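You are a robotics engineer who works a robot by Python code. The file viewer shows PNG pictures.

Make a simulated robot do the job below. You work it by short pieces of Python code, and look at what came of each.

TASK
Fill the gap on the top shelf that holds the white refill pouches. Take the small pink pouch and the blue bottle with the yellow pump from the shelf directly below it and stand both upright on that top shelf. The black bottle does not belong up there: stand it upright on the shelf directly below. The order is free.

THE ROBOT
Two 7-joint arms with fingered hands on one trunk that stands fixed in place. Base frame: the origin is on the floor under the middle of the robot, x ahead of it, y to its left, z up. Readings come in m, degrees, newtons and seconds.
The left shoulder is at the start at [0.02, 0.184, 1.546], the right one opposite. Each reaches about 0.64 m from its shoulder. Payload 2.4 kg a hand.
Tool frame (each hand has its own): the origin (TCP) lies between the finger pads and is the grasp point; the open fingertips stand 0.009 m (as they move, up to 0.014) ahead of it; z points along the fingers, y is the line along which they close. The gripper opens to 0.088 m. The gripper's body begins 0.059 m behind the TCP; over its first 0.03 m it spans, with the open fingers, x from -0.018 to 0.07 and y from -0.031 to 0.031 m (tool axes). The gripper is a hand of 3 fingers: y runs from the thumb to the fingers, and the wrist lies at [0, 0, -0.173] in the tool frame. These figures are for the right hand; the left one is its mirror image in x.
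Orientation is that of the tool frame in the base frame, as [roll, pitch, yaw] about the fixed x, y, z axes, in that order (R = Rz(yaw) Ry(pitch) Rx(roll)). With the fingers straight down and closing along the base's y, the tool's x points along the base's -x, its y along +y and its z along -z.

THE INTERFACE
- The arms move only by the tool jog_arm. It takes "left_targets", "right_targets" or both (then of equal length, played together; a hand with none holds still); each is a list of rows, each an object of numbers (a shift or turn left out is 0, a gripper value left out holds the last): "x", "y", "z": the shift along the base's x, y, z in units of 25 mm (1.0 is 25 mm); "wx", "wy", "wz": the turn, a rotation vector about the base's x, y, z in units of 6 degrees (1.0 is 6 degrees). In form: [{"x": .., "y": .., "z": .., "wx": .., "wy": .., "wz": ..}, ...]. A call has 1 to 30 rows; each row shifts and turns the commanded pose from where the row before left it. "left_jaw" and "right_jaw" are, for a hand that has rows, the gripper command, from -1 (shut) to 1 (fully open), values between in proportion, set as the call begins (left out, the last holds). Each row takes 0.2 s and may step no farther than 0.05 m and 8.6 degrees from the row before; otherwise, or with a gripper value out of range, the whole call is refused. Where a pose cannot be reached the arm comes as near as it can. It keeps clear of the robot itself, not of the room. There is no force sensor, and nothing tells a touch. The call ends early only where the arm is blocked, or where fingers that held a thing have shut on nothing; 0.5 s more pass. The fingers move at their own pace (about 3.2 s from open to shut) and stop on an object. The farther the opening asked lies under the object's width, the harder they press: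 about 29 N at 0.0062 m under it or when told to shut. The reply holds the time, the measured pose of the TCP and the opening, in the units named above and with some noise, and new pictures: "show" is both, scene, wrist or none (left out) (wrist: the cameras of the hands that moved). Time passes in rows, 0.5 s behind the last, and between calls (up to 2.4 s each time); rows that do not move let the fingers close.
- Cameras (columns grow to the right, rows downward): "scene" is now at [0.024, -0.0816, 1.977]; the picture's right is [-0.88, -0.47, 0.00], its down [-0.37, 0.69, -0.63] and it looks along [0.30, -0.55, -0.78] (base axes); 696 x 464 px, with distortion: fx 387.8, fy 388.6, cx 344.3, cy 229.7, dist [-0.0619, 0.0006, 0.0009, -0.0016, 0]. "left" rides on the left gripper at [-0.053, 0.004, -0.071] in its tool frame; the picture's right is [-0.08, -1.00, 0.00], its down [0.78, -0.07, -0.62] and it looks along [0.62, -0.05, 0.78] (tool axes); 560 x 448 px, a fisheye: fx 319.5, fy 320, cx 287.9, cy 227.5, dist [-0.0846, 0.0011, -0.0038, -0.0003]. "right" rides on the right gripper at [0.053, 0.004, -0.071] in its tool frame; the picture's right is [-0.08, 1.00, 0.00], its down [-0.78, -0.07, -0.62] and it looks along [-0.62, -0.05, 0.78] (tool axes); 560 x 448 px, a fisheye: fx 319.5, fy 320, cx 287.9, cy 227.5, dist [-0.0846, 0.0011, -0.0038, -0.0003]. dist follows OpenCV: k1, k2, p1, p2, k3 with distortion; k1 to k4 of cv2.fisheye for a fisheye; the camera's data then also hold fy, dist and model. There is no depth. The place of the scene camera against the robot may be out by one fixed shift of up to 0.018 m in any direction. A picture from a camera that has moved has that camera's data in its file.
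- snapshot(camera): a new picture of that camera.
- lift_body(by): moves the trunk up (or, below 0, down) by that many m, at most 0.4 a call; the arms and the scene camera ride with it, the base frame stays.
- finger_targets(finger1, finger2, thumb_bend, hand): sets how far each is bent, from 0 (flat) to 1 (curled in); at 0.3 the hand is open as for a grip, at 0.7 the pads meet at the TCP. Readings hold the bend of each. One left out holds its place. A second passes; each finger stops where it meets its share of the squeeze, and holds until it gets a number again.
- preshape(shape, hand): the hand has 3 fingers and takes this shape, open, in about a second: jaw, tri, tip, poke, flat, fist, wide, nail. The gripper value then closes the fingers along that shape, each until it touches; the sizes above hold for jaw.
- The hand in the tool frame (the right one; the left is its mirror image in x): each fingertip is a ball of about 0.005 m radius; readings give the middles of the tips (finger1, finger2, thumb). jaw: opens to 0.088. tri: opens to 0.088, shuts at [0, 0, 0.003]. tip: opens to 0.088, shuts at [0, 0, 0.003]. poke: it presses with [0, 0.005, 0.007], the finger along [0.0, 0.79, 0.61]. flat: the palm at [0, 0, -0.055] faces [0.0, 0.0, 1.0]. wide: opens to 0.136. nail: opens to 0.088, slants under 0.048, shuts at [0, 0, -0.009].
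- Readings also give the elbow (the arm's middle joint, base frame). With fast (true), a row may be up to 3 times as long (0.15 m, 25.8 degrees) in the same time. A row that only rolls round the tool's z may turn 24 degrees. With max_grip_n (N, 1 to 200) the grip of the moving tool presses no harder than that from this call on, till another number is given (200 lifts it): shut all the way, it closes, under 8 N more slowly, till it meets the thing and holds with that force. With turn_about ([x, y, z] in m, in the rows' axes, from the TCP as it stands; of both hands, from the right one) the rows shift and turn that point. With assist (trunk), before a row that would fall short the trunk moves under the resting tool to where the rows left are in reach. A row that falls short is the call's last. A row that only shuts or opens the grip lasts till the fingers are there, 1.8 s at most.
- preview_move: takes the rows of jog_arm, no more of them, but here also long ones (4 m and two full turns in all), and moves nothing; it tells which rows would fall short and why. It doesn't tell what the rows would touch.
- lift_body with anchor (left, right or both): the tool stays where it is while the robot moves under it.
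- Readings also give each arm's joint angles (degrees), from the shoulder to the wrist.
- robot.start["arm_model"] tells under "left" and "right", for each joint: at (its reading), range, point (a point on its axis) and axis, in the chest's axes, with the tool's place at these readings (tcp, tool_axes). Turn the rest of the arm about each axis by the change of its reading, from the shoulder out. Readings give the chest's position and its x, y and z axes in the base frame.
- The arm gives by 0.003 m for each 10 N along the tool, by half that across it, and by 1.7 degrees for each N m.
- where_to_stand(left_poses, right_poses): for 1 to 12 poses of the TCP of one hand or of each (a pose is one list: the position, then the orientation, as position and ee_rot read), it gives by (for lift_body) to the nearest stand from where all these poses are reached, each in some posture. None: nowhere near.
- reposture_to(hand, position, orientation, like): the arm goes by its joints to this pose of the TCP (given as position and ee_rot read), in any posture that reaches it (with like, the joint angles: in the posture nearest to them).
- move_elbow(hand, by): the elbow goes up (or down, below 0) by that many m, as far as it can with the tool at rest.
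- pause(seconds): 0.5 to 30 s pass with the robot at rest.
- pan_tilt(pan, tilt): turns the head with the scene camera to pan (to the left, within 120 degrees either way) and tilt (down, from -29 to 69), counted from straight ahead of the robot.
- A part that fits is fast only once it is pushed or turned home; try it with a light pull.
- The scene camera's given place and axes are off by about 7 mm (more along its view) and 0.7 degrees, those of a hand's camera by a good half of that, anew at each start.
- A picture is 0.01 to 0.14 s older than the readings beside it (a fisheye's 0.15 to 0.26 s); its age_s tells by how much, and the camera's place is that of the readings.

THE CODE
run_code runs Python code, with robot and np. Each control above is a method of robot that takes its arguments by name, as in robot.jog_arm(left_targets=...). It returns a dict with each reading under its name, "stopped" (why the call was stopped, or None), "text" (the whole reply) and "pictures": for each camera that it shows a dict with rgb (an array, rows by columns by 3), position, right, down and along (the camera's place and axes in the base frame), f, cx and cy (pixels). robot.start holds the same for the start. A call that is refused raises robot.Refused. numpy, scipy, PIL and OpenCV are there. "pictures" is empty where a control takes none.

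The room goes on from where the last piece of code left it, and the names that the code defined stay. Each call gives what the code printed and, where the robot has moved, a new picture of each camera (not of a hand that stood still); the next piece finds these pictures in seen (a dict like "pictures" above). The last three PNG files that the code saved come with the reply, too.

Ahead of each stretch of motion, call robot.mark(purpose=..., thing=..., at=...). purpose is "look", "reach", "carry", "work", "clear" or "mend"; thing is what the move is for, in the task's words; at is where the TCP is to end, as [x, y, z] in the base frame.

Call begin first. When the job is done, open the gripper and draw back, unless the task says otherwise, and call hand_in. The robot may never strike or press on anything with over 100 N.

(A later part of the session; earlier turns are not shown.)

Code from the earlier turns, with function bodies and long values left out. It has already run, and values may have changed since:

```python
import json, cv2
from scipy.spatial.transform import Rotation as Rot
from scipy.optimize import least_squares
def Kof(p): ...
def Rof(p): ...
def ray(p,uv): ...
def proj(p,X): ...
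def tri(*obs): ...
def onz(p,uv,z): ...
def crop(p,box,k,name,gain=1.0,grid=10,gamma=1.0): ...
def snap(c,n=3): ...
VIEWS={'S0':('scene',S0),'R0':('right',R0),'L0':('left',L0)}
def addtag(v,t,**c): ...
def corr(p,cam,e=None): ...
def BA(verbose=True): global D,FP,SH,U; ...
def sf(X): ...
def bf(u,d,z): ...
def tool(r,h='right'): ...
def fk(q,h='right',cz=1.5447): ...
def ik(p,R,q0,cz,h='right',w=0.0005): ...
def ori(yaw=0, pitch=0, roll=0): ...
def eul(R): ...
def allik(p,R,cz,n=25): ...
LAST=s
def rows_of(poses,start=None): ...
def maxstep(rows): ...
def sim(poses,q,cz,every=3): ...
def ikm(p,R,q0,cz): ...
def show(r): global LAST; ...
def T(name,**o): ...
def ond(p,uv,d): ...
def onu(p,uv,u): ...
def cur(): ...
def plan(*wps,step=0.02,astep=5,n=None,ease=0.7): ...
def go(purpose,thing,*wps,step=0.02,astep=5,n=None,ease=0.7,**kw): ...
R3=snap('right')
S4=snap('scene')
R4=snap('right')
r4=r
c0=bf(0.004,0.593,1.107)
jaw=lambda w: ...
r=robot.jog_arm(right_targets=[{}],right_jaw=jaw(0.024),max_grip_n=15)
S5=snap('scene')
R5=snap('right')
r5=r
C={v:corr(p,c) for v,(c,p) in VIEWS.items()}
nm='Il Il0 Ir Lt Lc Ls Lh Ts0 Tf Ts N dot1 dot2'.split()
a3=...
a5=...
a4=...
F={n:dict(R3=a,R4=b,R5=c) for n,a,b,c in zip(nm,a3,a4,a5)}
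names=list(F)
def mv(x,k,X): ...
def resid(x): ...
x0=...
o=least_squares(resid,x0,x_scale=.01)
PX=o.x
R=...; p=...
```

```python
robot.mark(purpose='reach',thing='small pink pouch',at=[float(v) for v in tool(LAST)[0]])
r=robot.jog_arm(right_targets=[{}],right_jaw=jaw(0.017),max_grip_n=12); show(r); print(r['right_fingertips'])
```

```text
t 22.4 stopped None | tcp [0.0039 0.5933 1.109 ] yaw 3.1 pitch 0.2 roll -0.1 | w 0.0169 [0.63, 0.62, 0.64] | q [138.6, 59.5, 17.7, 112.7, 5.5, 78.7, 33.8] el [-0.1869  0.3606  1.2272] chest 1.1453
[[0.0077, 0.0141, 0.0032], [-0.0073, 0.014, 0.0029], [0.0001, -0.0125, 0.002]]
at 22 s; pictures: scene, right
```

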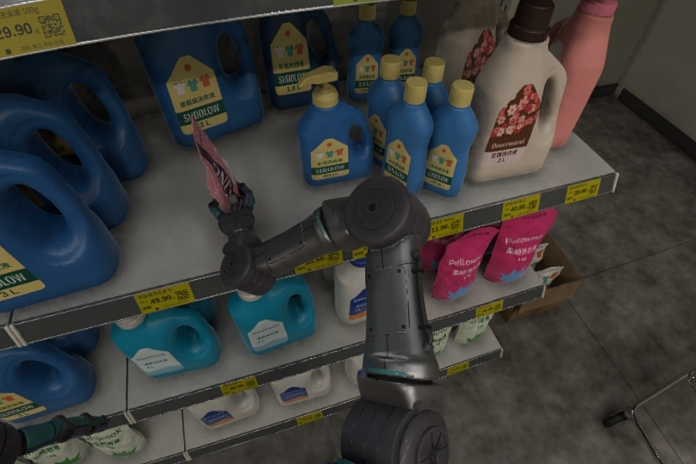

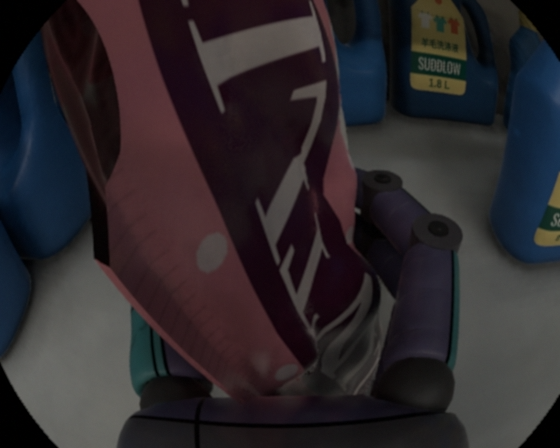

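```python
R6=seen['right']; S6=seen['scene']; r6=r
r=go('carry','small pink pouch',(0.004,0.591,1.134,3),n=4)
```

```text
t 23.7 stopped None | tcp [0.0049 0.5911 1.1333] yaw 3.1 pitch 0.0 roll -0.4 | w 0.0164 [0.62, 0.6, 0.64] | q [144.7, 60.0, 17.1, 114.1, 8.4, 77.8, 29.2] el [-0.1927  0.3522  1.2323] chest 1.1453
at 24 s; pictures: scene, right
```

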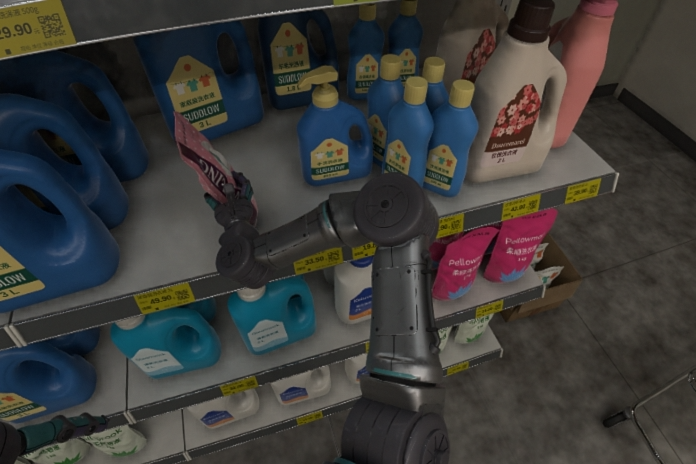

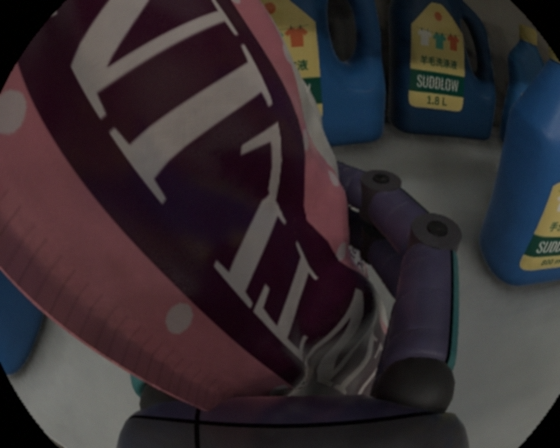

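```python
S7=snap('scene'); R7=snap('right'); r7=r
crop(S7,(150,100,290,280),7,'a.png',1.1,gamma=.7)
crop(R7,(0,0,560,448),2,'b.png',1.2,gamma=.55,grid=20)
PP={n:PX[12+3*i:15+3*i] for i,n in enumerate(names)}
def pouchpose(obs,r):
    p,R=tool(r)
    def f(y): return np.concatenate([(proj(cam,Rot.from_rotvec(y[:3]).apply(PP[n]-c0)+p+y[3:])[0]-uv) for cam,n,uv in obs])
    o=least_squares(f,np.zeros(6),x_scale=.01); y=o.x; print(o.fun.round(1))
    print('rot about u,d,z',np.degrees(sf(y[:3])).round(1),'shift from tcp',sf(y[3:]))
    g=lambda X: Rot.from_rotvec(y[:3]).apply(X-c0)+p+y[3:]
    for X in [bf(0,.55,1.01),bf(.025,.6,1.01),bf(-.025,.6,1.01),bf(0,.65,1.01)]: print('base',sf(g(X)))
    print('up',sf(Rot.from_rotvec(y[:3]).apply([0,0,1])))
    for t in r['right_fingertips']: print('tip in old pouch frame',sf(Rot.from_rotvec(-y[:3]).apply(R@t-y[3:])+c0))
    return g
cr,cs=corr(R7,'right'),corr(S7,'scene')
g7=pouchpose([(cr,n,uv) for n,uv in dict(Il=(163,203),Il0=(111,129),Ir=(270,105),Lt=(241,150),Lc=(279,122),Ls=(217,263),Lh=(285,223),Tf=(317,280),N=(360,289),dot1=(179,318)).items()]+[(cs,'tb',(174.5,112))],r7)
```

```text
[ 2.  -0.8  0.4  1.4  0.2 -0.1 -0.7 -0.4 -1.3 -1.2 -1.5 -2.6 -0.5 -0.2  1.6  0.7 -0.3  1.7  0.3  2.1  0.5 -2.2]
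rot about u,d,z [ -0.5 -13.1   3.8] shift from tcp [ 0.0022 -0.0034 -0.0077]
base [-0.0217  0.5467  1.032 ]
base [0.006  0.5949 1.0263]
base [-0.0426  0.5982  1.0377]
base [-0.015   0.6464  1.0321]
up [ 0.2271 -0.0166  0.9737]
tip in old pouch frame [-0.0156  0.6001  1.1188]
tip in old pouch frame [-0.0145  0.5999  1.103 ]
tip in old pouch frame [0.0132 0.5996 1.1167]
at 24 s; pictures: a.png, b.png
```

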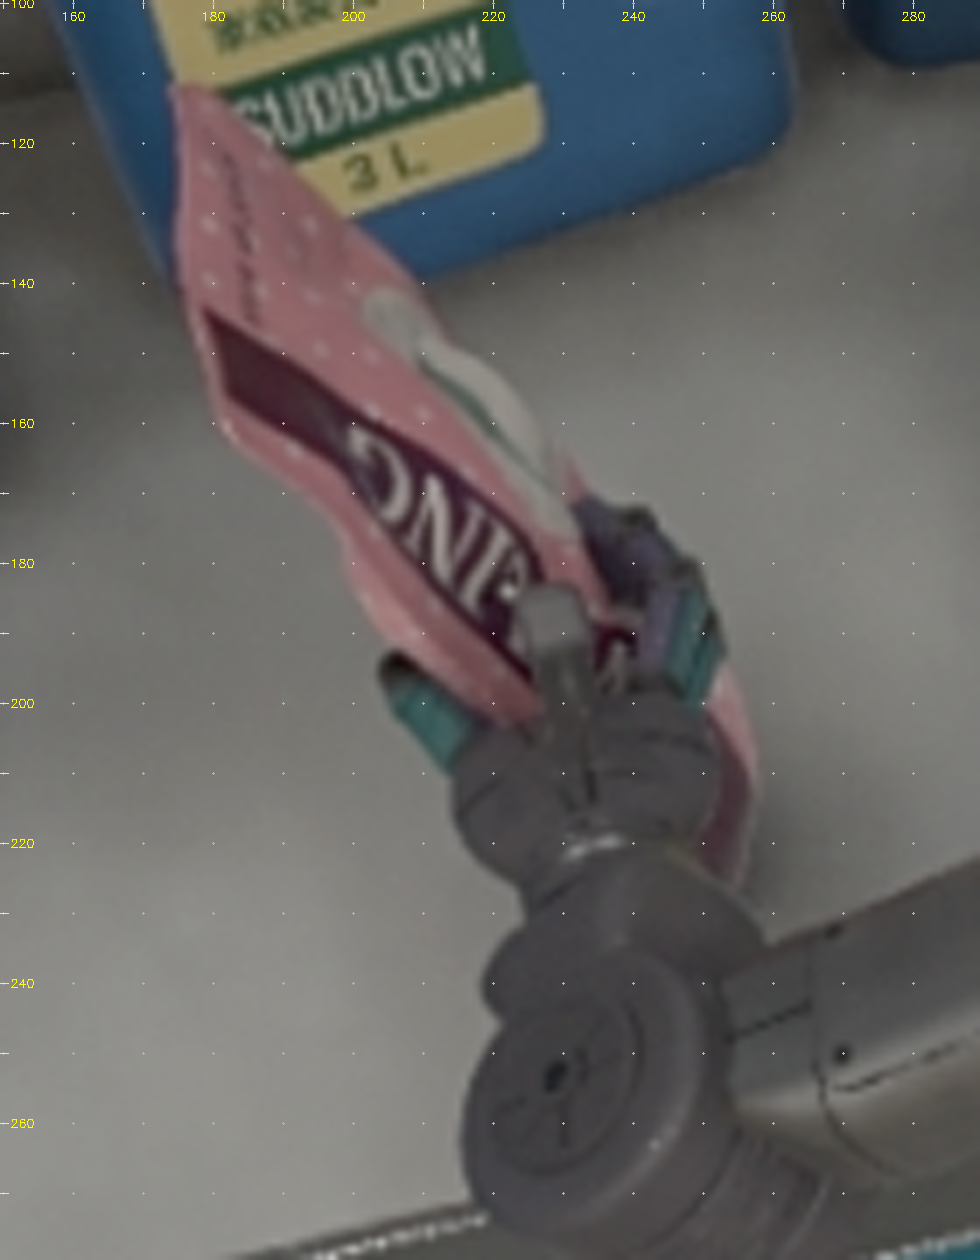

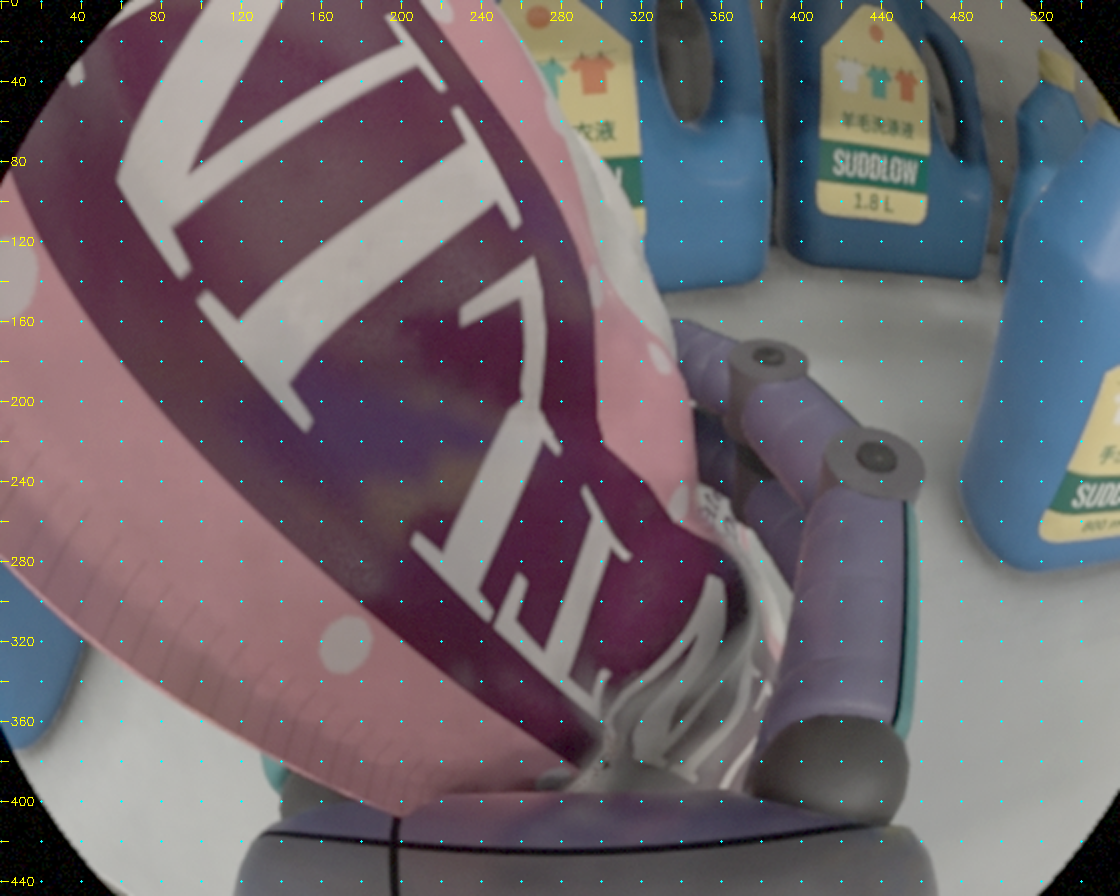

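```python
def track(A,B,pts):
    g=lambda p: cv2.equalizeHist(cv2.cvtColor(p['rgb'],cv2.COLOR_RGB2GRAY))
    q,st,er=cv2.calcOpticalFlowPyrLK(g(A),g(B),np.float32(pts).reshape(-1,1,2),None,winSize=(31,31),maxLevel=3)
    return q.reshape(-1,2)
f7=dict(Il=(154,213),Il0=(101,146),Ir=(258,112),Lt=(230,158),Lc=(267,128),Ls=(207,267),Lh=(278,226),Tf=(312,279),N=(356,287),dot1=(172,321.5))
R8=snap('right',1); S8=snap('scene',1)
print(track(R7,R8,list(f7.values()))-np.array(list(f7.values())))
print(robot.snapshot(camera='scene')['text'])
g7=pouchpose([(cr,n,uv) for n,uv in f7.items()]+[(cs,'tb',(174.5,112)),(cs,'band',(178.5,143))],r7)
```

```text
[[ 0.01159668  0.00167847]
 [ 0.00788879  0.02696228]
 [ 0.00256348  0.02565002]
 [-0.01660156  0.00978088]
 [-0.01702881  0.01953125]
 [-0.01034546 -0.00363159]
 [ 0.00576782 -0.0068512 ]
 [-0.00848389 -0.00323486]
 [-0.00027466  0.00372314]
 [ 0.01060486  0.02471924]]
taken
[ 1.3 -0.3  0.6  1.9  0.3 -0.4 -0.5 -1.1 -0.4 -1.3 -0.7 -1.8 -0.3 -1.2  1.4  1.2 -1.4  2.5 -0.1  1.2 -1.2 -1.3 -2.9 -1.9]
rot about u,d,z [ -1.5 -14.5   3.3] shift from tcp [ 0.0027 -0.0022 -0.0082]
base [-0.023   0.5493  1.0315]
base [0.0041 0.5979 1.0261]
base [-0.0442  0.6006  1.0386]
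base [-0.017   0.6491  1.0333]
up [ 0.249  -0.0325  0.968 ]
tip in old pouch frame [-0.0163  0.5993  1.1185]
tip in old pouch frame [-0.0148  0.5988  1.1028]
tip in old pouch frame [0.0125 0.5984 1.1171]
at 24 s; pictures: none, as the robot has not moved
```

```python
r=go('carry','small pink pouch',(0.015,0.545,1.155,4,1,7),(0.085,0.435,1.195,12,1.5,14),step=0.016,astep=3,right_jaw=jaw(0.0125),max_grip_n=16)
```

```text
t 27.2 stopped None | tcp [0.0854 0.4348 1.193 ] yaw 11.3 pitch 1.4 roll 14.4 | w 0.0128 [0.62, 0.61, 0.65] | q [146.6, 43.2, 42.7, 138.6, 34.9, 103.1, 43.4] el [-0.1366  0.3373  1.2892] chest 1.1453
at 27 s; pictures: scene, right
```

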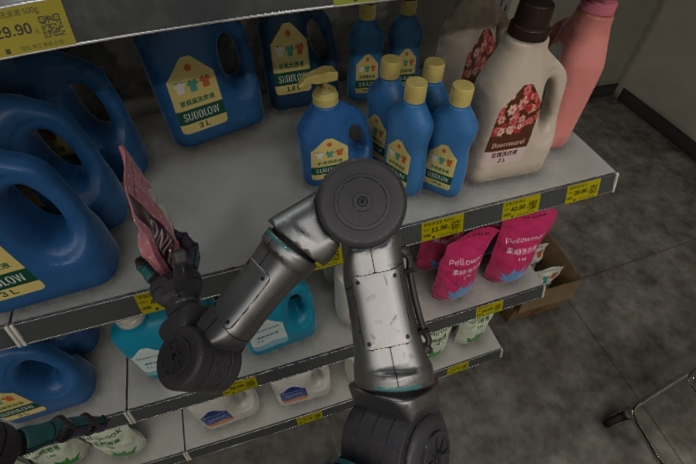

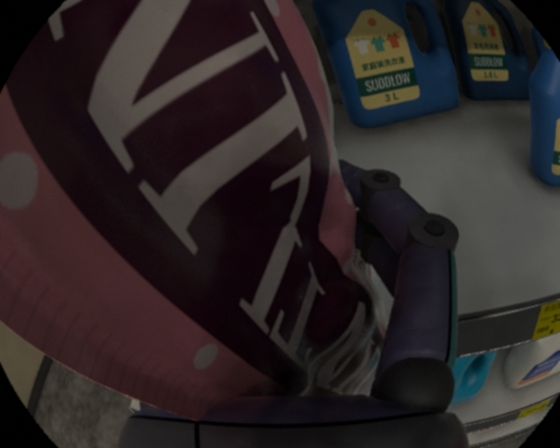

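```python
S9=snap('scene'); R9=snap('right'); r9=r
f9=dict(Il=(196,253),Il0=(141,181),Ir=(305,138),Lt=(271,187),Lc=(309,156),Ls=(241,300),Lh=(301,246),Tf=(323,294),N=(362,301),dot1=(206,357))
q=track(seen['right'],R9,list(f9.values())); print((q-np.array(list(f9.values()))).round(1)); f9=dict(zip(f9,q))
crop(S9,(100,130,240,330),6,'a.png',1.1,gamma=.7)
crop(R9,(0,0,560,448),2,'b.png',1.2,gamma=.55,grid=20)
cr,cs=corr(R9,'right'),corr(S9,'scene')
g9=pouchpose([(cr,n,uv) for n,uv in f9.items()]+[(cs,'tb',(119.5,146))],r9); print(sf(g9(PP['tb'])),r9['right_fingertips'])
```

```text
[[ 0.   0.1]
 [-0.  -0. ]
 [ 0.   0. ]
 [ 0.  -0. ]
 [-0.   0. ]
 [-0.  -0. ]
 [ 0.   0. ]
 [ 0.  -0. ]
 [ 0.   0. ]
 [ 0.  -0. ]]
[ 1.4 -0.4  2.4  3.9 -1.5 -1.  -1.3 -2.8 -0.5 -3.8 -1.4 -2.  -0.6 -2.   1.8  2.  -0.1  6.4 -0.2  0.8  0.3 -3. ]
rot about u,d,z [-2.3  6.3  7.8] shift from tcp [ 0.0022 -0.0029 -0.0069]
base [0.0888 0.3929 1.0873]
base [0.12   0.439  1.0923]
base [0.0708 0.4459 1.087 ]
base [0.102  0.4919 1.092 ]
up [-0.1117 -0.0316  0.9932]
tip in old pouch frame [-0.0126  0.6012  1.1196]
tip in old pouch frame [-0.0127  0.5998  1.1039]
tip in old pouch frame [0.013  0.5977 1.1153]
[0.0897 0.4833 1.3137] [[0.0081, 0.014, 0.004], [-0.0075, 0.0164, 0.0038], [-0.0001, -0.0108, 0.0023]]
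at 27 s; pictures: a.png, b.png
```

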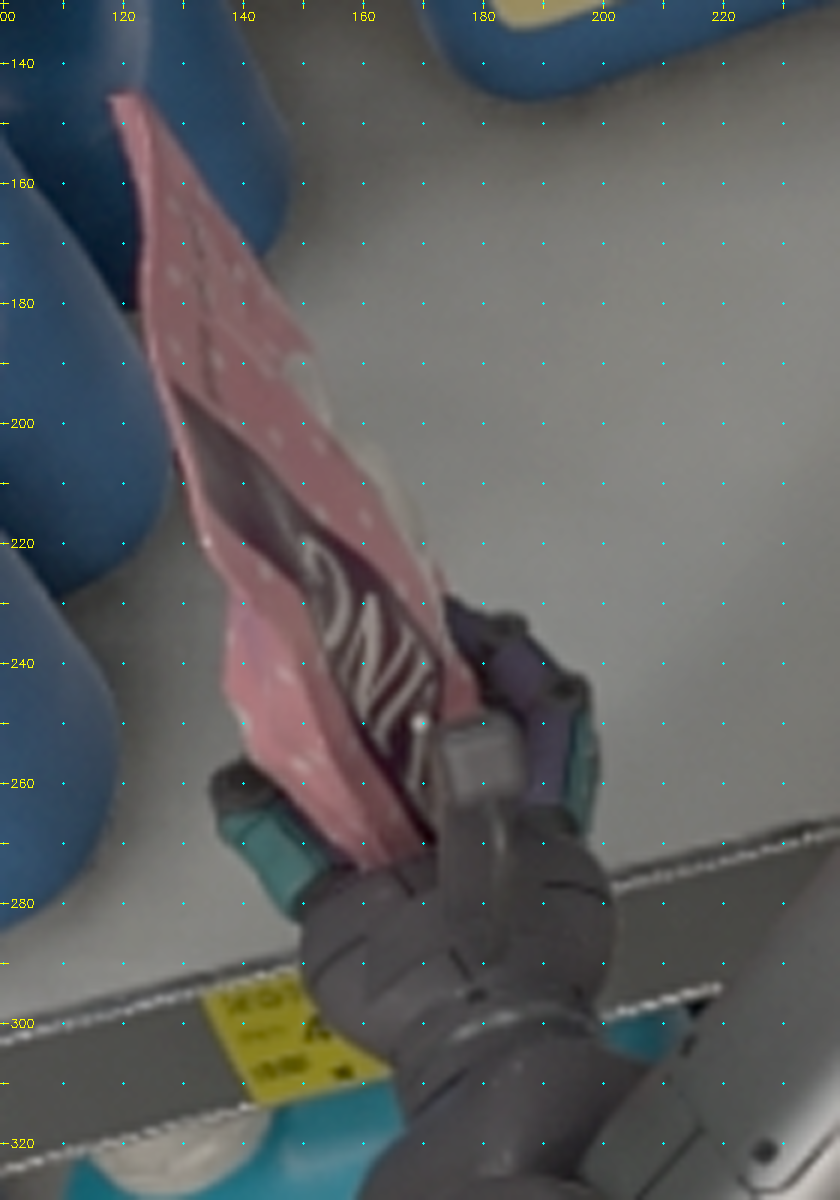

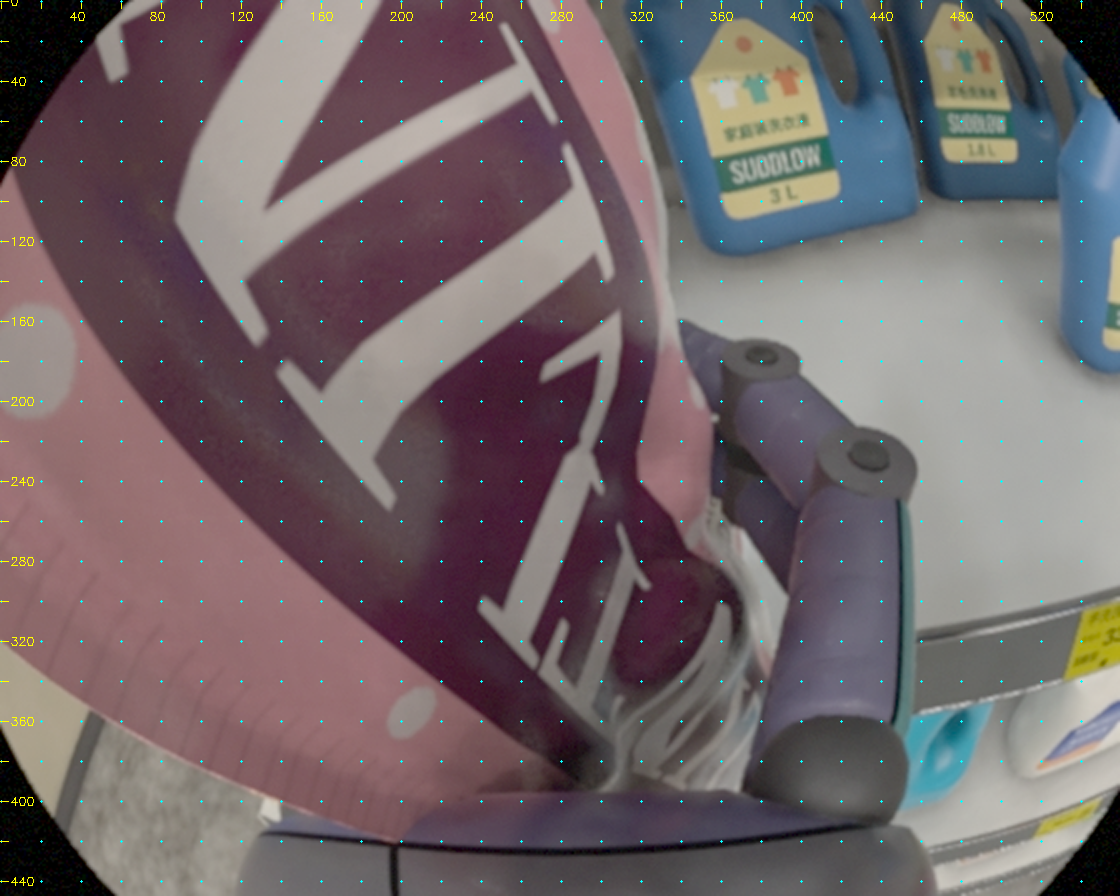

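```python
f9=dict(Il=(195,253),Il0=(141,180),Ir=(304,138),Lt=(270,187),Lc=(309,155),Ls=(241,298),Lh=(300,246),Ts0=(280,309),Tf=(323,293),Ts=(309,348),N=(360,301),dot1=(205,356))
g9=pouchpose([(cr,n,uv) for n,uv in f9.items()]+[(cs,'tb',(119.5,145)),(cs,'band',(128,192.5)),(cs,'wd',(149.5,257))],r9)
robot.mark(purpose='carry',thing='small pink pouch',at=[float(v) for v in tool(LAST)[0]+[0,0,0.4]])
r=robot.lift_body(by=0.4); show(r)
S10=snap('scene'); R10=snap('right'); r10=r
q=track(R9,R10,list(f9.values())); print((q-np.array(list(f9.values()))).round(1).tolist()); f10=dict(zip(f9,q))
```

```text
[ 2.  -0.8  2.3  4.4 -0.7 -1.3 -0.7 -3.3 -0.8 -3.2 -2.3 -0.6 -0.7 -2.6 -0.3 -1.6  0.4  2.3  0.4  0.5  0.3  5.9 -0.1  1.1  0.8 -2.4 -2.7 -2.9  0.4 -1.3]
rot about u,d,z [-2.5  6.7  7.7] shift from tcp [ 0.0025 -0.0027 -0.0065]
base [0.0899 0.3934 1.0876]
base [0.1211 0.4395 1.093 ]
base [0.0719 0.4463 1.0873]
base [0.1031 0.4924 1.0926]
up [-0.1199 -0.0348  0.9922]
tip in old pouch frame [-0.0128  0.601   1.1194]
tip in old pouch frame [-0.0131  0.5996  1.1037]
tip in old pouch frame [0.0127 0.5975 1.1149]
t 32.7 stopped None | tcp [0.0861 0.4345 1.5935] yaw 11.5 pitch 1.4 roll 14.3 | w 0.0133 [0.61, 0.6, 0.66] | q [146.1, 43.7, 43.5, 138.6, 34.6, 103.4, 42.7] el [-0.1392  0.3374  1.6837] chest 1.545
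[[9.5, 24.5], [15.2, 37.8], [17.1, 21.8], [14.6, 23.3], [15.1, 22.3], [11.5, 21.4], [9.5, 14.2], [8.1, 15.4], [6.2, 10.7], [6.7, 6.2], [3.7, 11.6], [-14.8, 4.9]]
at 33 s; pictures: scene, right, left
```

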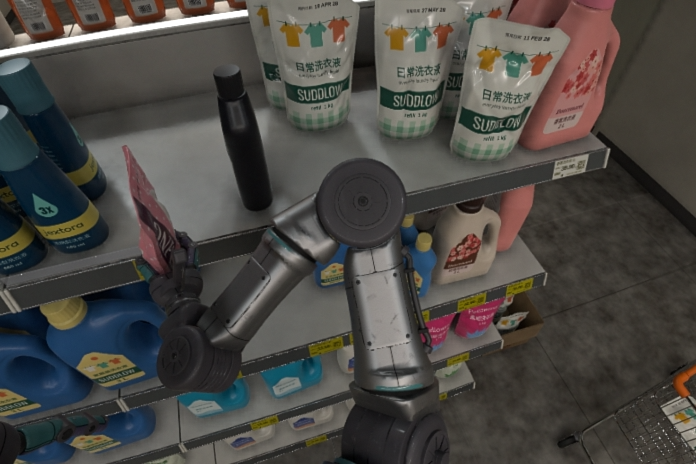

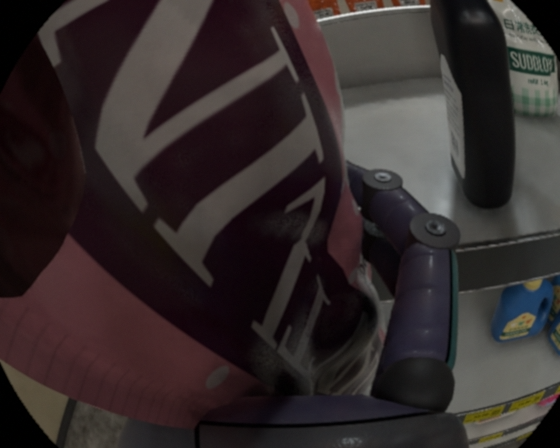

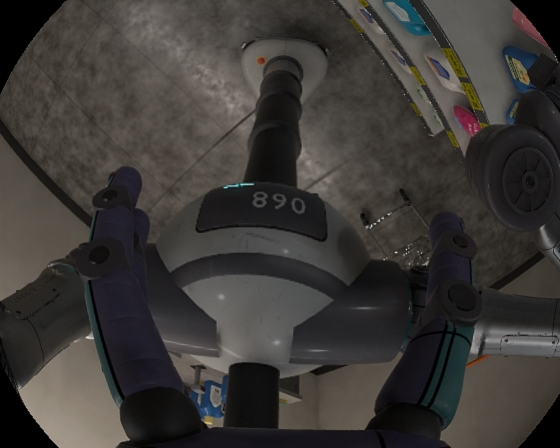

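```python
crop(S10,(100,130,240,330),6,'a.png',1.1,gamma=.7)
crop(R10,(0,0,560,448),2,'b.png',1.2,gamma=.55,grid=20)
f10=dict(Il=(210,286),Il0=(158,218),Ir=(321,161),Lt=(285,211),Lc=(324,177),Ls=(253,322),Lh=(309,260),Ts0=(289,325),Tf=(329,304),N=(364,312),dot1=(217,376))
cr,cs=corr(R10,'right'),corr(S10,'scene')
q=track(S9,S10,[(128,192.5),(149.5,257)]); print(q)
g10=pouchpose([(cr,n,uv) for n,uv in f10.items()]+[(cs,'tb',(123,146)),(cs,'band',(131.5,194))],r10); print(r10['right_fingertips'])
```

```text
[[ 91.17572 170.01895]
 [149.3443  256.0289 ]]
[ 2.5 -2.8  1.8  5.6 -1.7 -1.4 -1.4 -3.4 -0.8 -3.2 -2.4 -1.9  0.  -1.4 -0.9 -1.7  0.7  2.9  1.   6.4  0.5  2.2  3.  -3.1 -2.3 -2.2]
rot about u,d,z [-3.5  8.   5.7] shift from tcp [ 0.0008 -0.0024 -0.0088]
base [0.0927 0.3949 1.4854]
base [0.1221 0.442  1.4921]
base [0.0728 0.4472 1.4853]
base [0.1022 0.4943 1.4921]
up [-0.1424 -0.0533  0.9884]
tip in old pouch frame [-0.011   0.6017  1.122 ]
tip in old pouch frame [-0.0109  0.6001  1.106 ]
tip in old pouch frame [0.0144 0.5971 1.1167]
[[0.0085, 0.0147, 0.0037], [-0.0075, 0.0164, 0.0038], [0.0, -0.0102, 0.002]]
at 33 s; pictures: a.png, b.png
```

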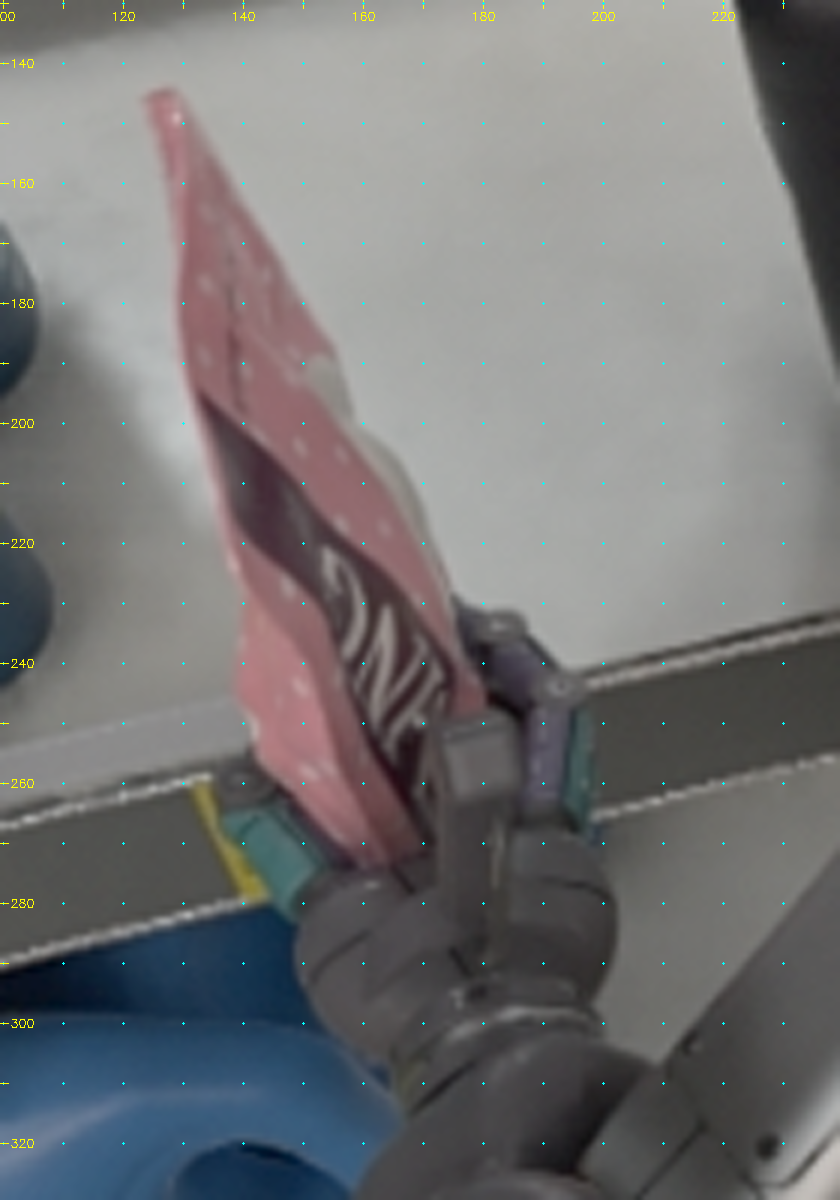

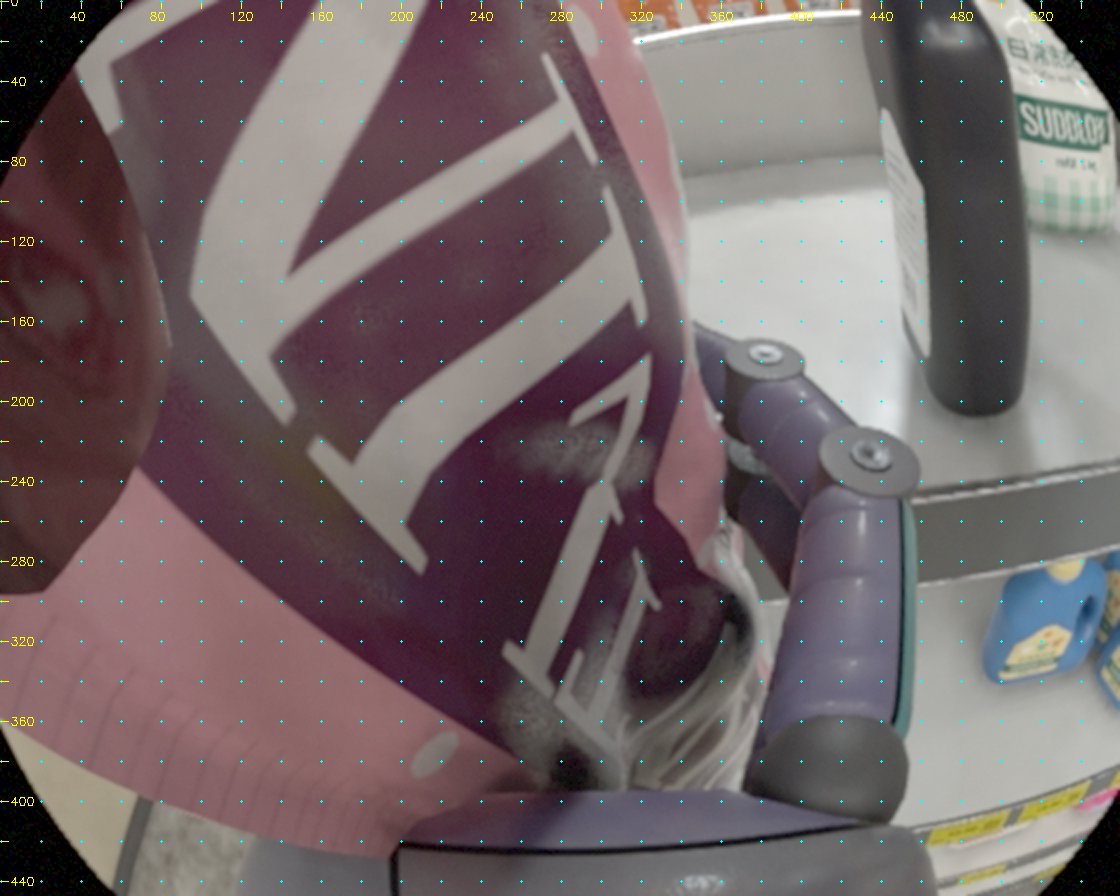

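```python
r=go('carry','small pink pouch',(0.098,0.54,1.598,8,3,10),(0.108,0.625,1.592,5,4.5,7.5),(0.11,0.645,1.565,5,5,7),step=0.017,astep=3)
S11=snap('scene'); R11=snap('right'); r11=r
q=track(R10,R11,list(f10.values())); f11=dict(zip(f10,q)); print({k:v.round().tolist() for k,v in f11.items()})
crop(S11,(100,40,240,240),6,'a.png',1.1,gamma=.7)
crop(R11,(0,0,560,448),2,'b.png',1.2,gamma=.55,grid=20)
```

```text
t 36.4 stopped None | tcp [0.11   0.6475 1.5647] yaw 5.2 pitch 5.2 roll 6.9 | w 0.0144 [0.61, 0.6, 0.65] | q [125.1, 38.5, 36.4, 77.4, 29.1, 59.8, 26.8] el [-0.0903  0.3634  1.6406] chest 1.545
{'Il': [200.0, 288.0], 'Il0': [150.0, 225.0], 'Ir': [317.0, 167.0], 'Lt': [285.0, 212.0], 'Lc': [319.0, 184.0], 'Ls': [246.0, 326.0], 'Lh': [306.0, 264.0], 'Ts0': [286.0, 329.0], 'Tf': [326.0, 308.0], 'N': [363.0, 316.0], 'dot1': [174.0, 357.0]}
at 37 s; pictures: scene, right, a.png, b.png
```

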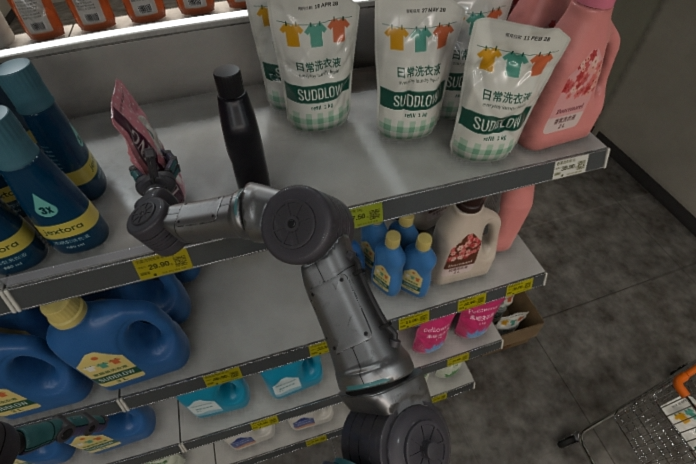

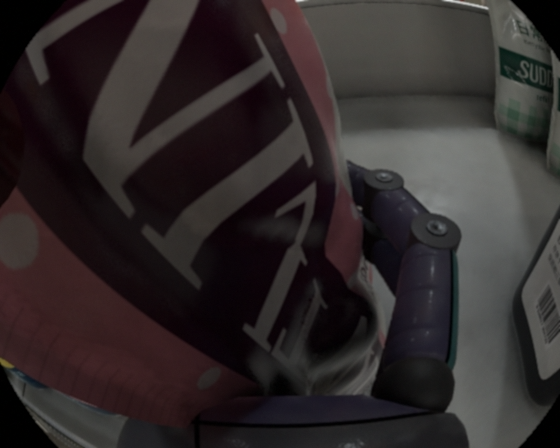

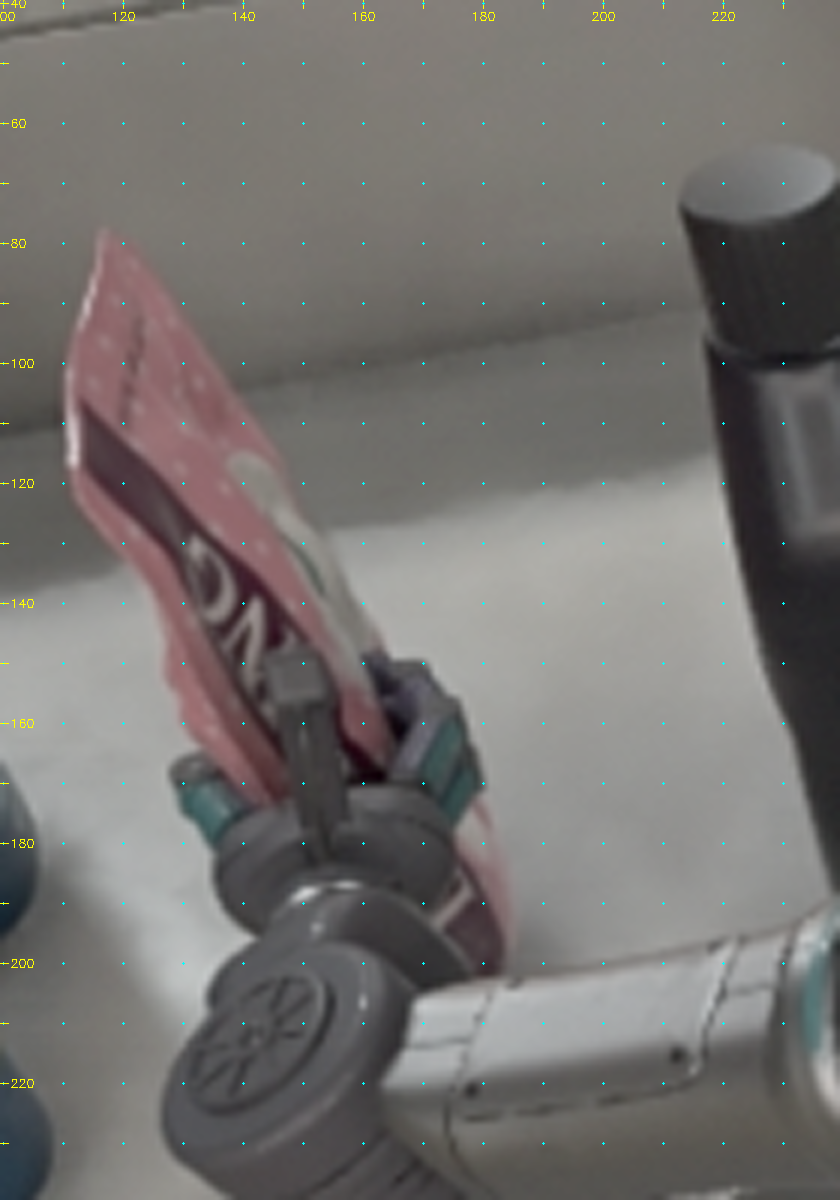

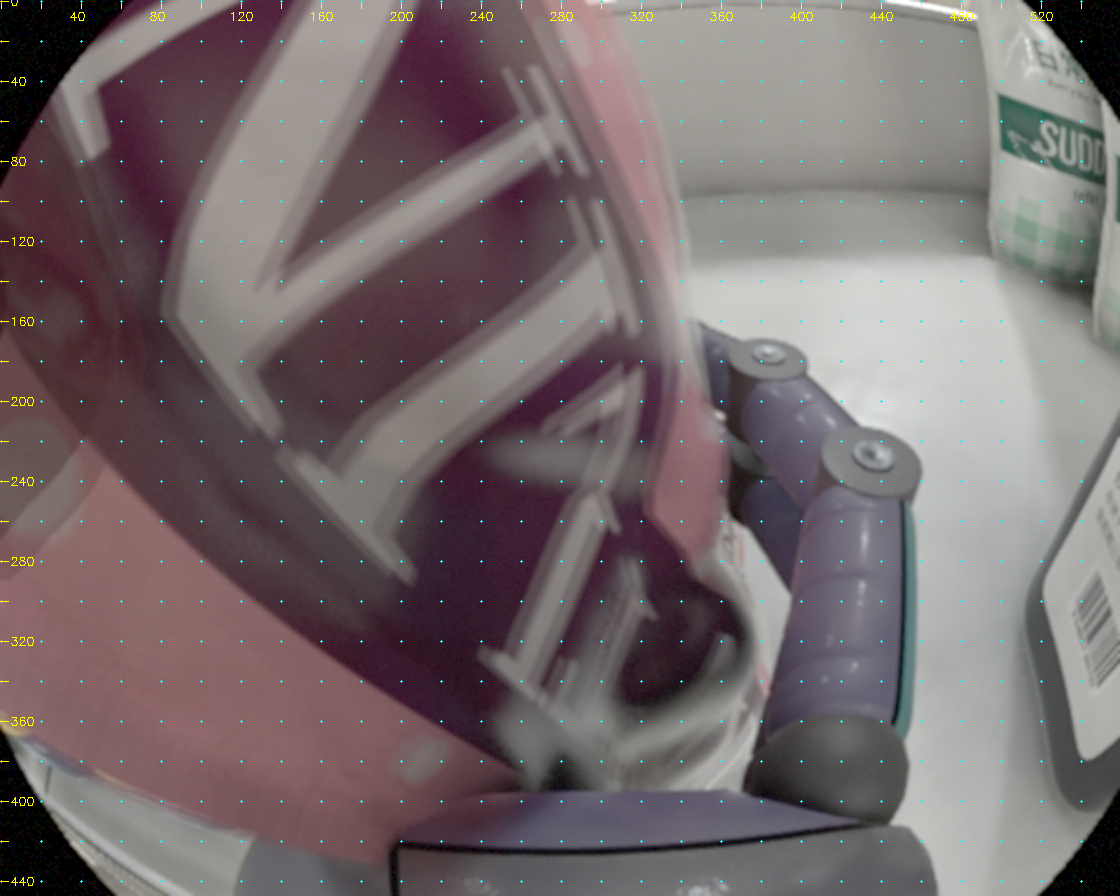

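```python
S11=snap('scene',1); R11=snap('right',1)
f11=dict(Il=(200,289),Il0=(144,228),Ir=(311,166),Lt=(277,215),Lc=(315,182),Ls=(245,325),Lh=(305,264),Ts0=(284,329),Tf=(326,307),dot1=(208,378))
q=track(seen['right'],R11,list(f11.values())); print((q-np.array(list(f11.values()))).round(1).tolist())
cr,cs=corr(R11,'right'),corr(S11,'scene')
g11=pouchpose([(cr,n,uv) for n,uv in f11.items()]+[(cs,'tb',(117,78)),(cs,'band',(113,106))],r11)
for k,(c,p) in dict(R10=('right',R10),R11=('right',R11),S11=('scene',S11)).items(): VIEWS[k]=(c,p); C[k]=corr(p,c)
T('black foot',S1=(257,210),R0=(201,186.5),R10=(489,206.5))
```

```text
[[10.7, 8.2], [12.7, 10.1], [11.9, 6.8], [11.3, 5.4], [9.8, 6.4], [7.4, 6.9], [5.7, 4.7], [6.5, 3.6], [3.0, 3.3], [8.7, 8.0]]
[ 1.  -1.1  2.7  2.6 -0.2 -0.5 -2.  -1.4  0.7 -2.5 -3.2 -1.   0.4 -0.5 -1.1 -1.5  1.8  4.3 -0.2  2.   1.7  0.1 -2.4 -1.2]
rot about u,d,z [-0.2 -1.2 -1.4] shift from tcp [-0.0007 -0.0045 -0.0097]
base [0.1043 0.6003 1.458 ]
base [0.1281 0.6508 1.4576]
base [0.0781 0.6496 1.4586]
base [0.1019 0.7002 1.4583]
up [ 0.0209 -0.0027  0.9998]
tip in old pouch frame [-0.0105  0.6036  1.1227]
tip in old pouch frame [-0.0101  0.6021  1.1066]
tip in old pouch frame [0.017  0.5999 1.1184]
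black foot [-0.0411  0.6041  1.4324] [0.0074, 0.0079, 0.0027]
at 37 s; pictures: none, as the robot has not moved
```

```python
r=go('carry','small pink pouch',(0.11,0.647,1.546,5,5.2,6.8),n=4)
robot.mark(purpose='clear',thing='small pink pouch',at=[float(v) for v in tool(LAST)[0]])
r=robot.jog_arm(right_targets=[{}],right_jaw=jaw(0.072)); show(r)
S12=snap('scene',1); R12=snap('right',1); r12=r
crop(S12,(100,40,240,240),6,'a.png',1.1,gamma=.7)
```

```text
t 38.7 stopped None | tcp [0.1101 0.6449 1.5458] yaw 5.2 pitch 5.2 roll 6.9 | w 0.0133 [0.62, 0.61, 0.65] | q [123.0, 38.7, 36.1, 78.4, 26.8, 60.9, 29.9] el [-0.0885  0.3651  1.6358] chest 1.545
t 39.9 stopped None | tcp [0.11   0.6433 1.5465] yaw 5.3 pitch 5.2 roll 7.0 | w 0.0719 [0.37, 0.37, 0.37] | q [123.0, 38.8, 36.0, 78.6, 26.7, 61.0, 30.1] el [-0.0885  0.3651  1.6358] chest 1.545
at 40 s; pictures: scene, right, a.png
```

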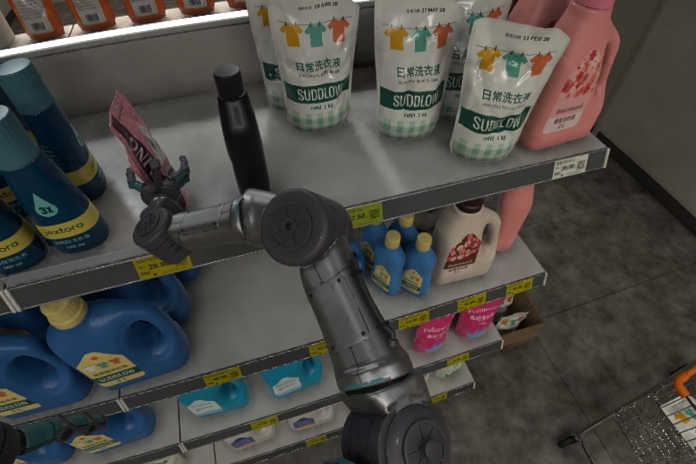

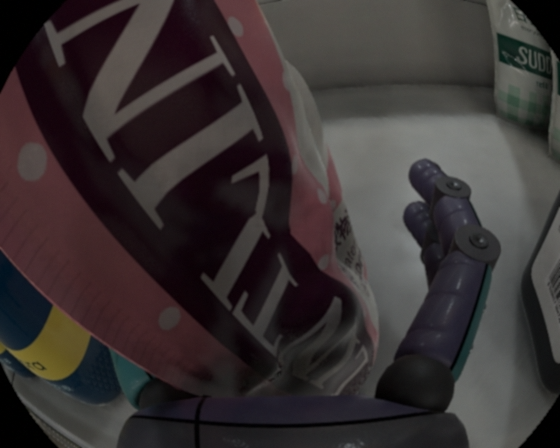

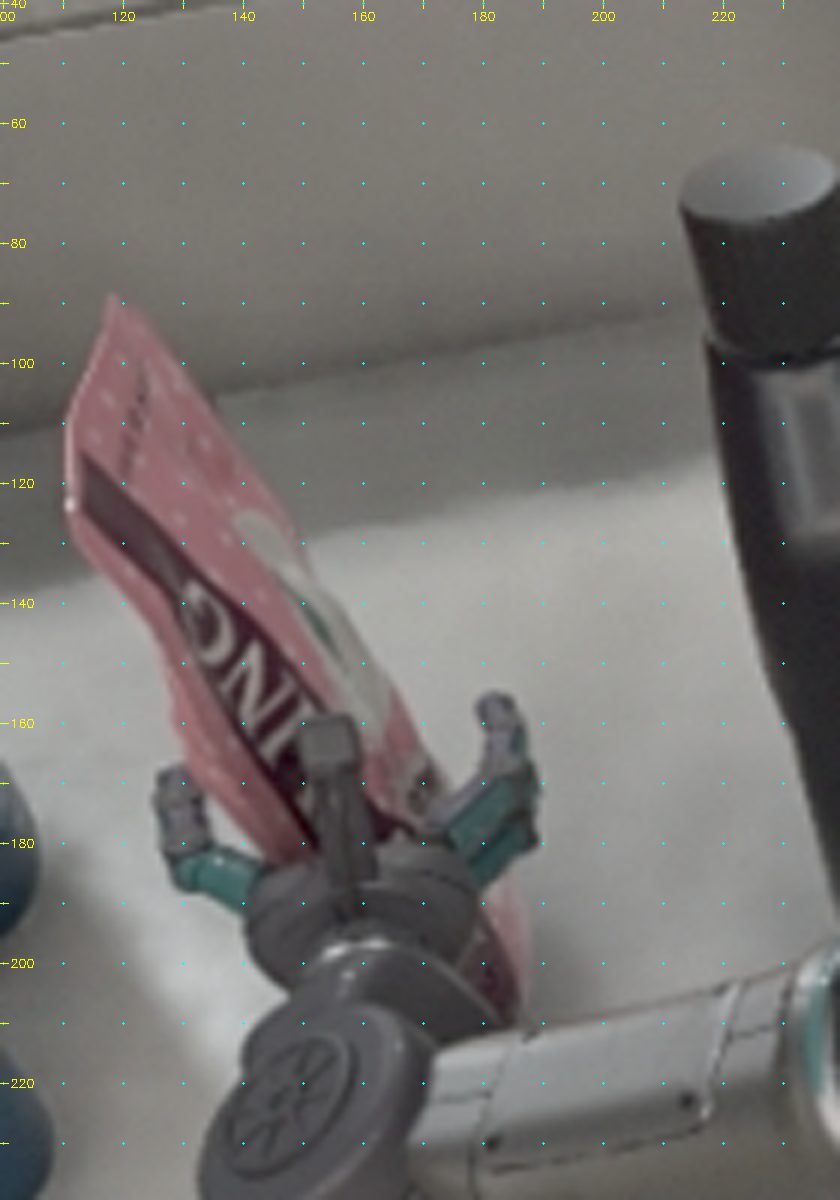

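```python
S12=snap('scene',1); R12=snap('right',1)
f12=dict(Il=(161,226),Il0=(120,170),Ir=(260,140),Lt=(232,179),Lc=(267,155),Ls=(203,274),Lh=(269,238),Ts0=(246,291),Tf=(296,285),N=(339,297),dot1=(169,318))
q=track(seen['right'],R12,list(f12.values())); print((q-np.array(list(f12.values()))).round(1).tolist()); f12=dict(zip(f12,q))
cr,cs=corr(R12,'right'),corr(S12,'scene')
g12=pouchpose([(cr,n,uv) for n,uv in f12.items()]+[(cs,'tb',(118.5,89)),(cs,'band',(113,114.5))],r12)
crop(R12,(0,0,560,448),2,'b.png',1.2,gamma=.55,grid=20)
# black bottle: superellipse fit to silhouette rays
sil=[('S1',(226,146)),('S1',(231.5,163)),('S1',(238,184)),('S1',(262,142)),('S1',(266,165)),('S1',(270,188)),
('R1',(444.5,118)),('R1',(439,150)),('R1',(512,140)),('R1',(502,180)),('R1',(491,220)),('R10',(440,60)),('R10',(447,120)),('R10',(507,60)),('R10',(513,140)),('R0',(214,235)),('R0',(201,278)),('R0',(168,222))]
th=np.linspace(0,2*np.pi,180)
def outl(x):
    u,d,a,b,ps=x; n=2.6
    P=np.stack([a*np.sign(np.cos(th))*np.abs(np.cos(th))**(2/n),b*np.sign(np.sin(th))*np.abs(np.sin(th))**(2/n)],1)
    return P@np.array([[np.cos(ps),-np.sin(ps)],[np.sin(ps),np.cos(ps)]])+[u,d]
def f(x):
    P=outl(x); o=[]
    for v,uv in sil:
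        O,dv=ray(C[v],uv); O=sf(O)[:2]; dv=np.array([dv@U,dv@D]); nn=np.array([dv[1],-dv[0]])/np.linalg.norm(dv)
        sd=(P-O)@nn; o.append(sd.min() if (x[:2]-O)@nn>0 else sd.max())
    return np.r_[o,(x[:2]-sf(FP['blackcap'])[:2])*.5]*1000
o=least_squares(f,[-.042,.63,.025,.045,0],x_scale=[.01]*4+[.2]); print(o.x,np.degrees(o.x[4]),o.fun.round(1))
```

```text
[[-3.7, 0.7], [-3.6, 1.2], [-4.0, 0.5], [-3.9, 0.4], [-3.8, 0.4], [-3.9, -0.1], [-3.4, 0.0], [-3.6, -0.2], [-2.8, -0.3], [-1.8, -0.8], [-3.7, -0.2]]
[ 1.4  1.5  0.2  2.3  0.9 -1.2 -1.  -0.4  0.4 -3.  -1.1 -2.   1.5 -1.9  1.6 -0.8  2.   2.4 -5.2  3.4 -0.6 -0.3 -0.9  2.5 -2.8  0.5]
rot about u,d,z [ 3.4 -3.2  0.7] shift from tcp [ 0.0056  0.0013 -0.0123]
base [0.1057 0.5961 1.4402]
base [0.1312 0.6456 1.4359]
base [0.0813 0.6463 1.4387]
base [0.1068 0.6959 1.4344]
up [0.0562 0.0582 0.9967]
tip in old pouch frame [-0.044   0.5987  1.12  ]
tip in old pouch frame [-0.0415  0.5963  1.1038]
tip in old pouch frame [0.0399 0.5901 1.1264]
[-0.03814071  0.62388409  0.02791428  0.04438676  0.05745947] 3.2921853658540896 [ 0.6  1.5  2.1  2.2  1.1 -0.1  3.   1.3  1.9  0.7  1.5 -1.9 -4.5 -3.5 -2.7 -2.1 -0.6 -1.7  1.9 -0.2]
at 40 s; pictures: b.png
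```

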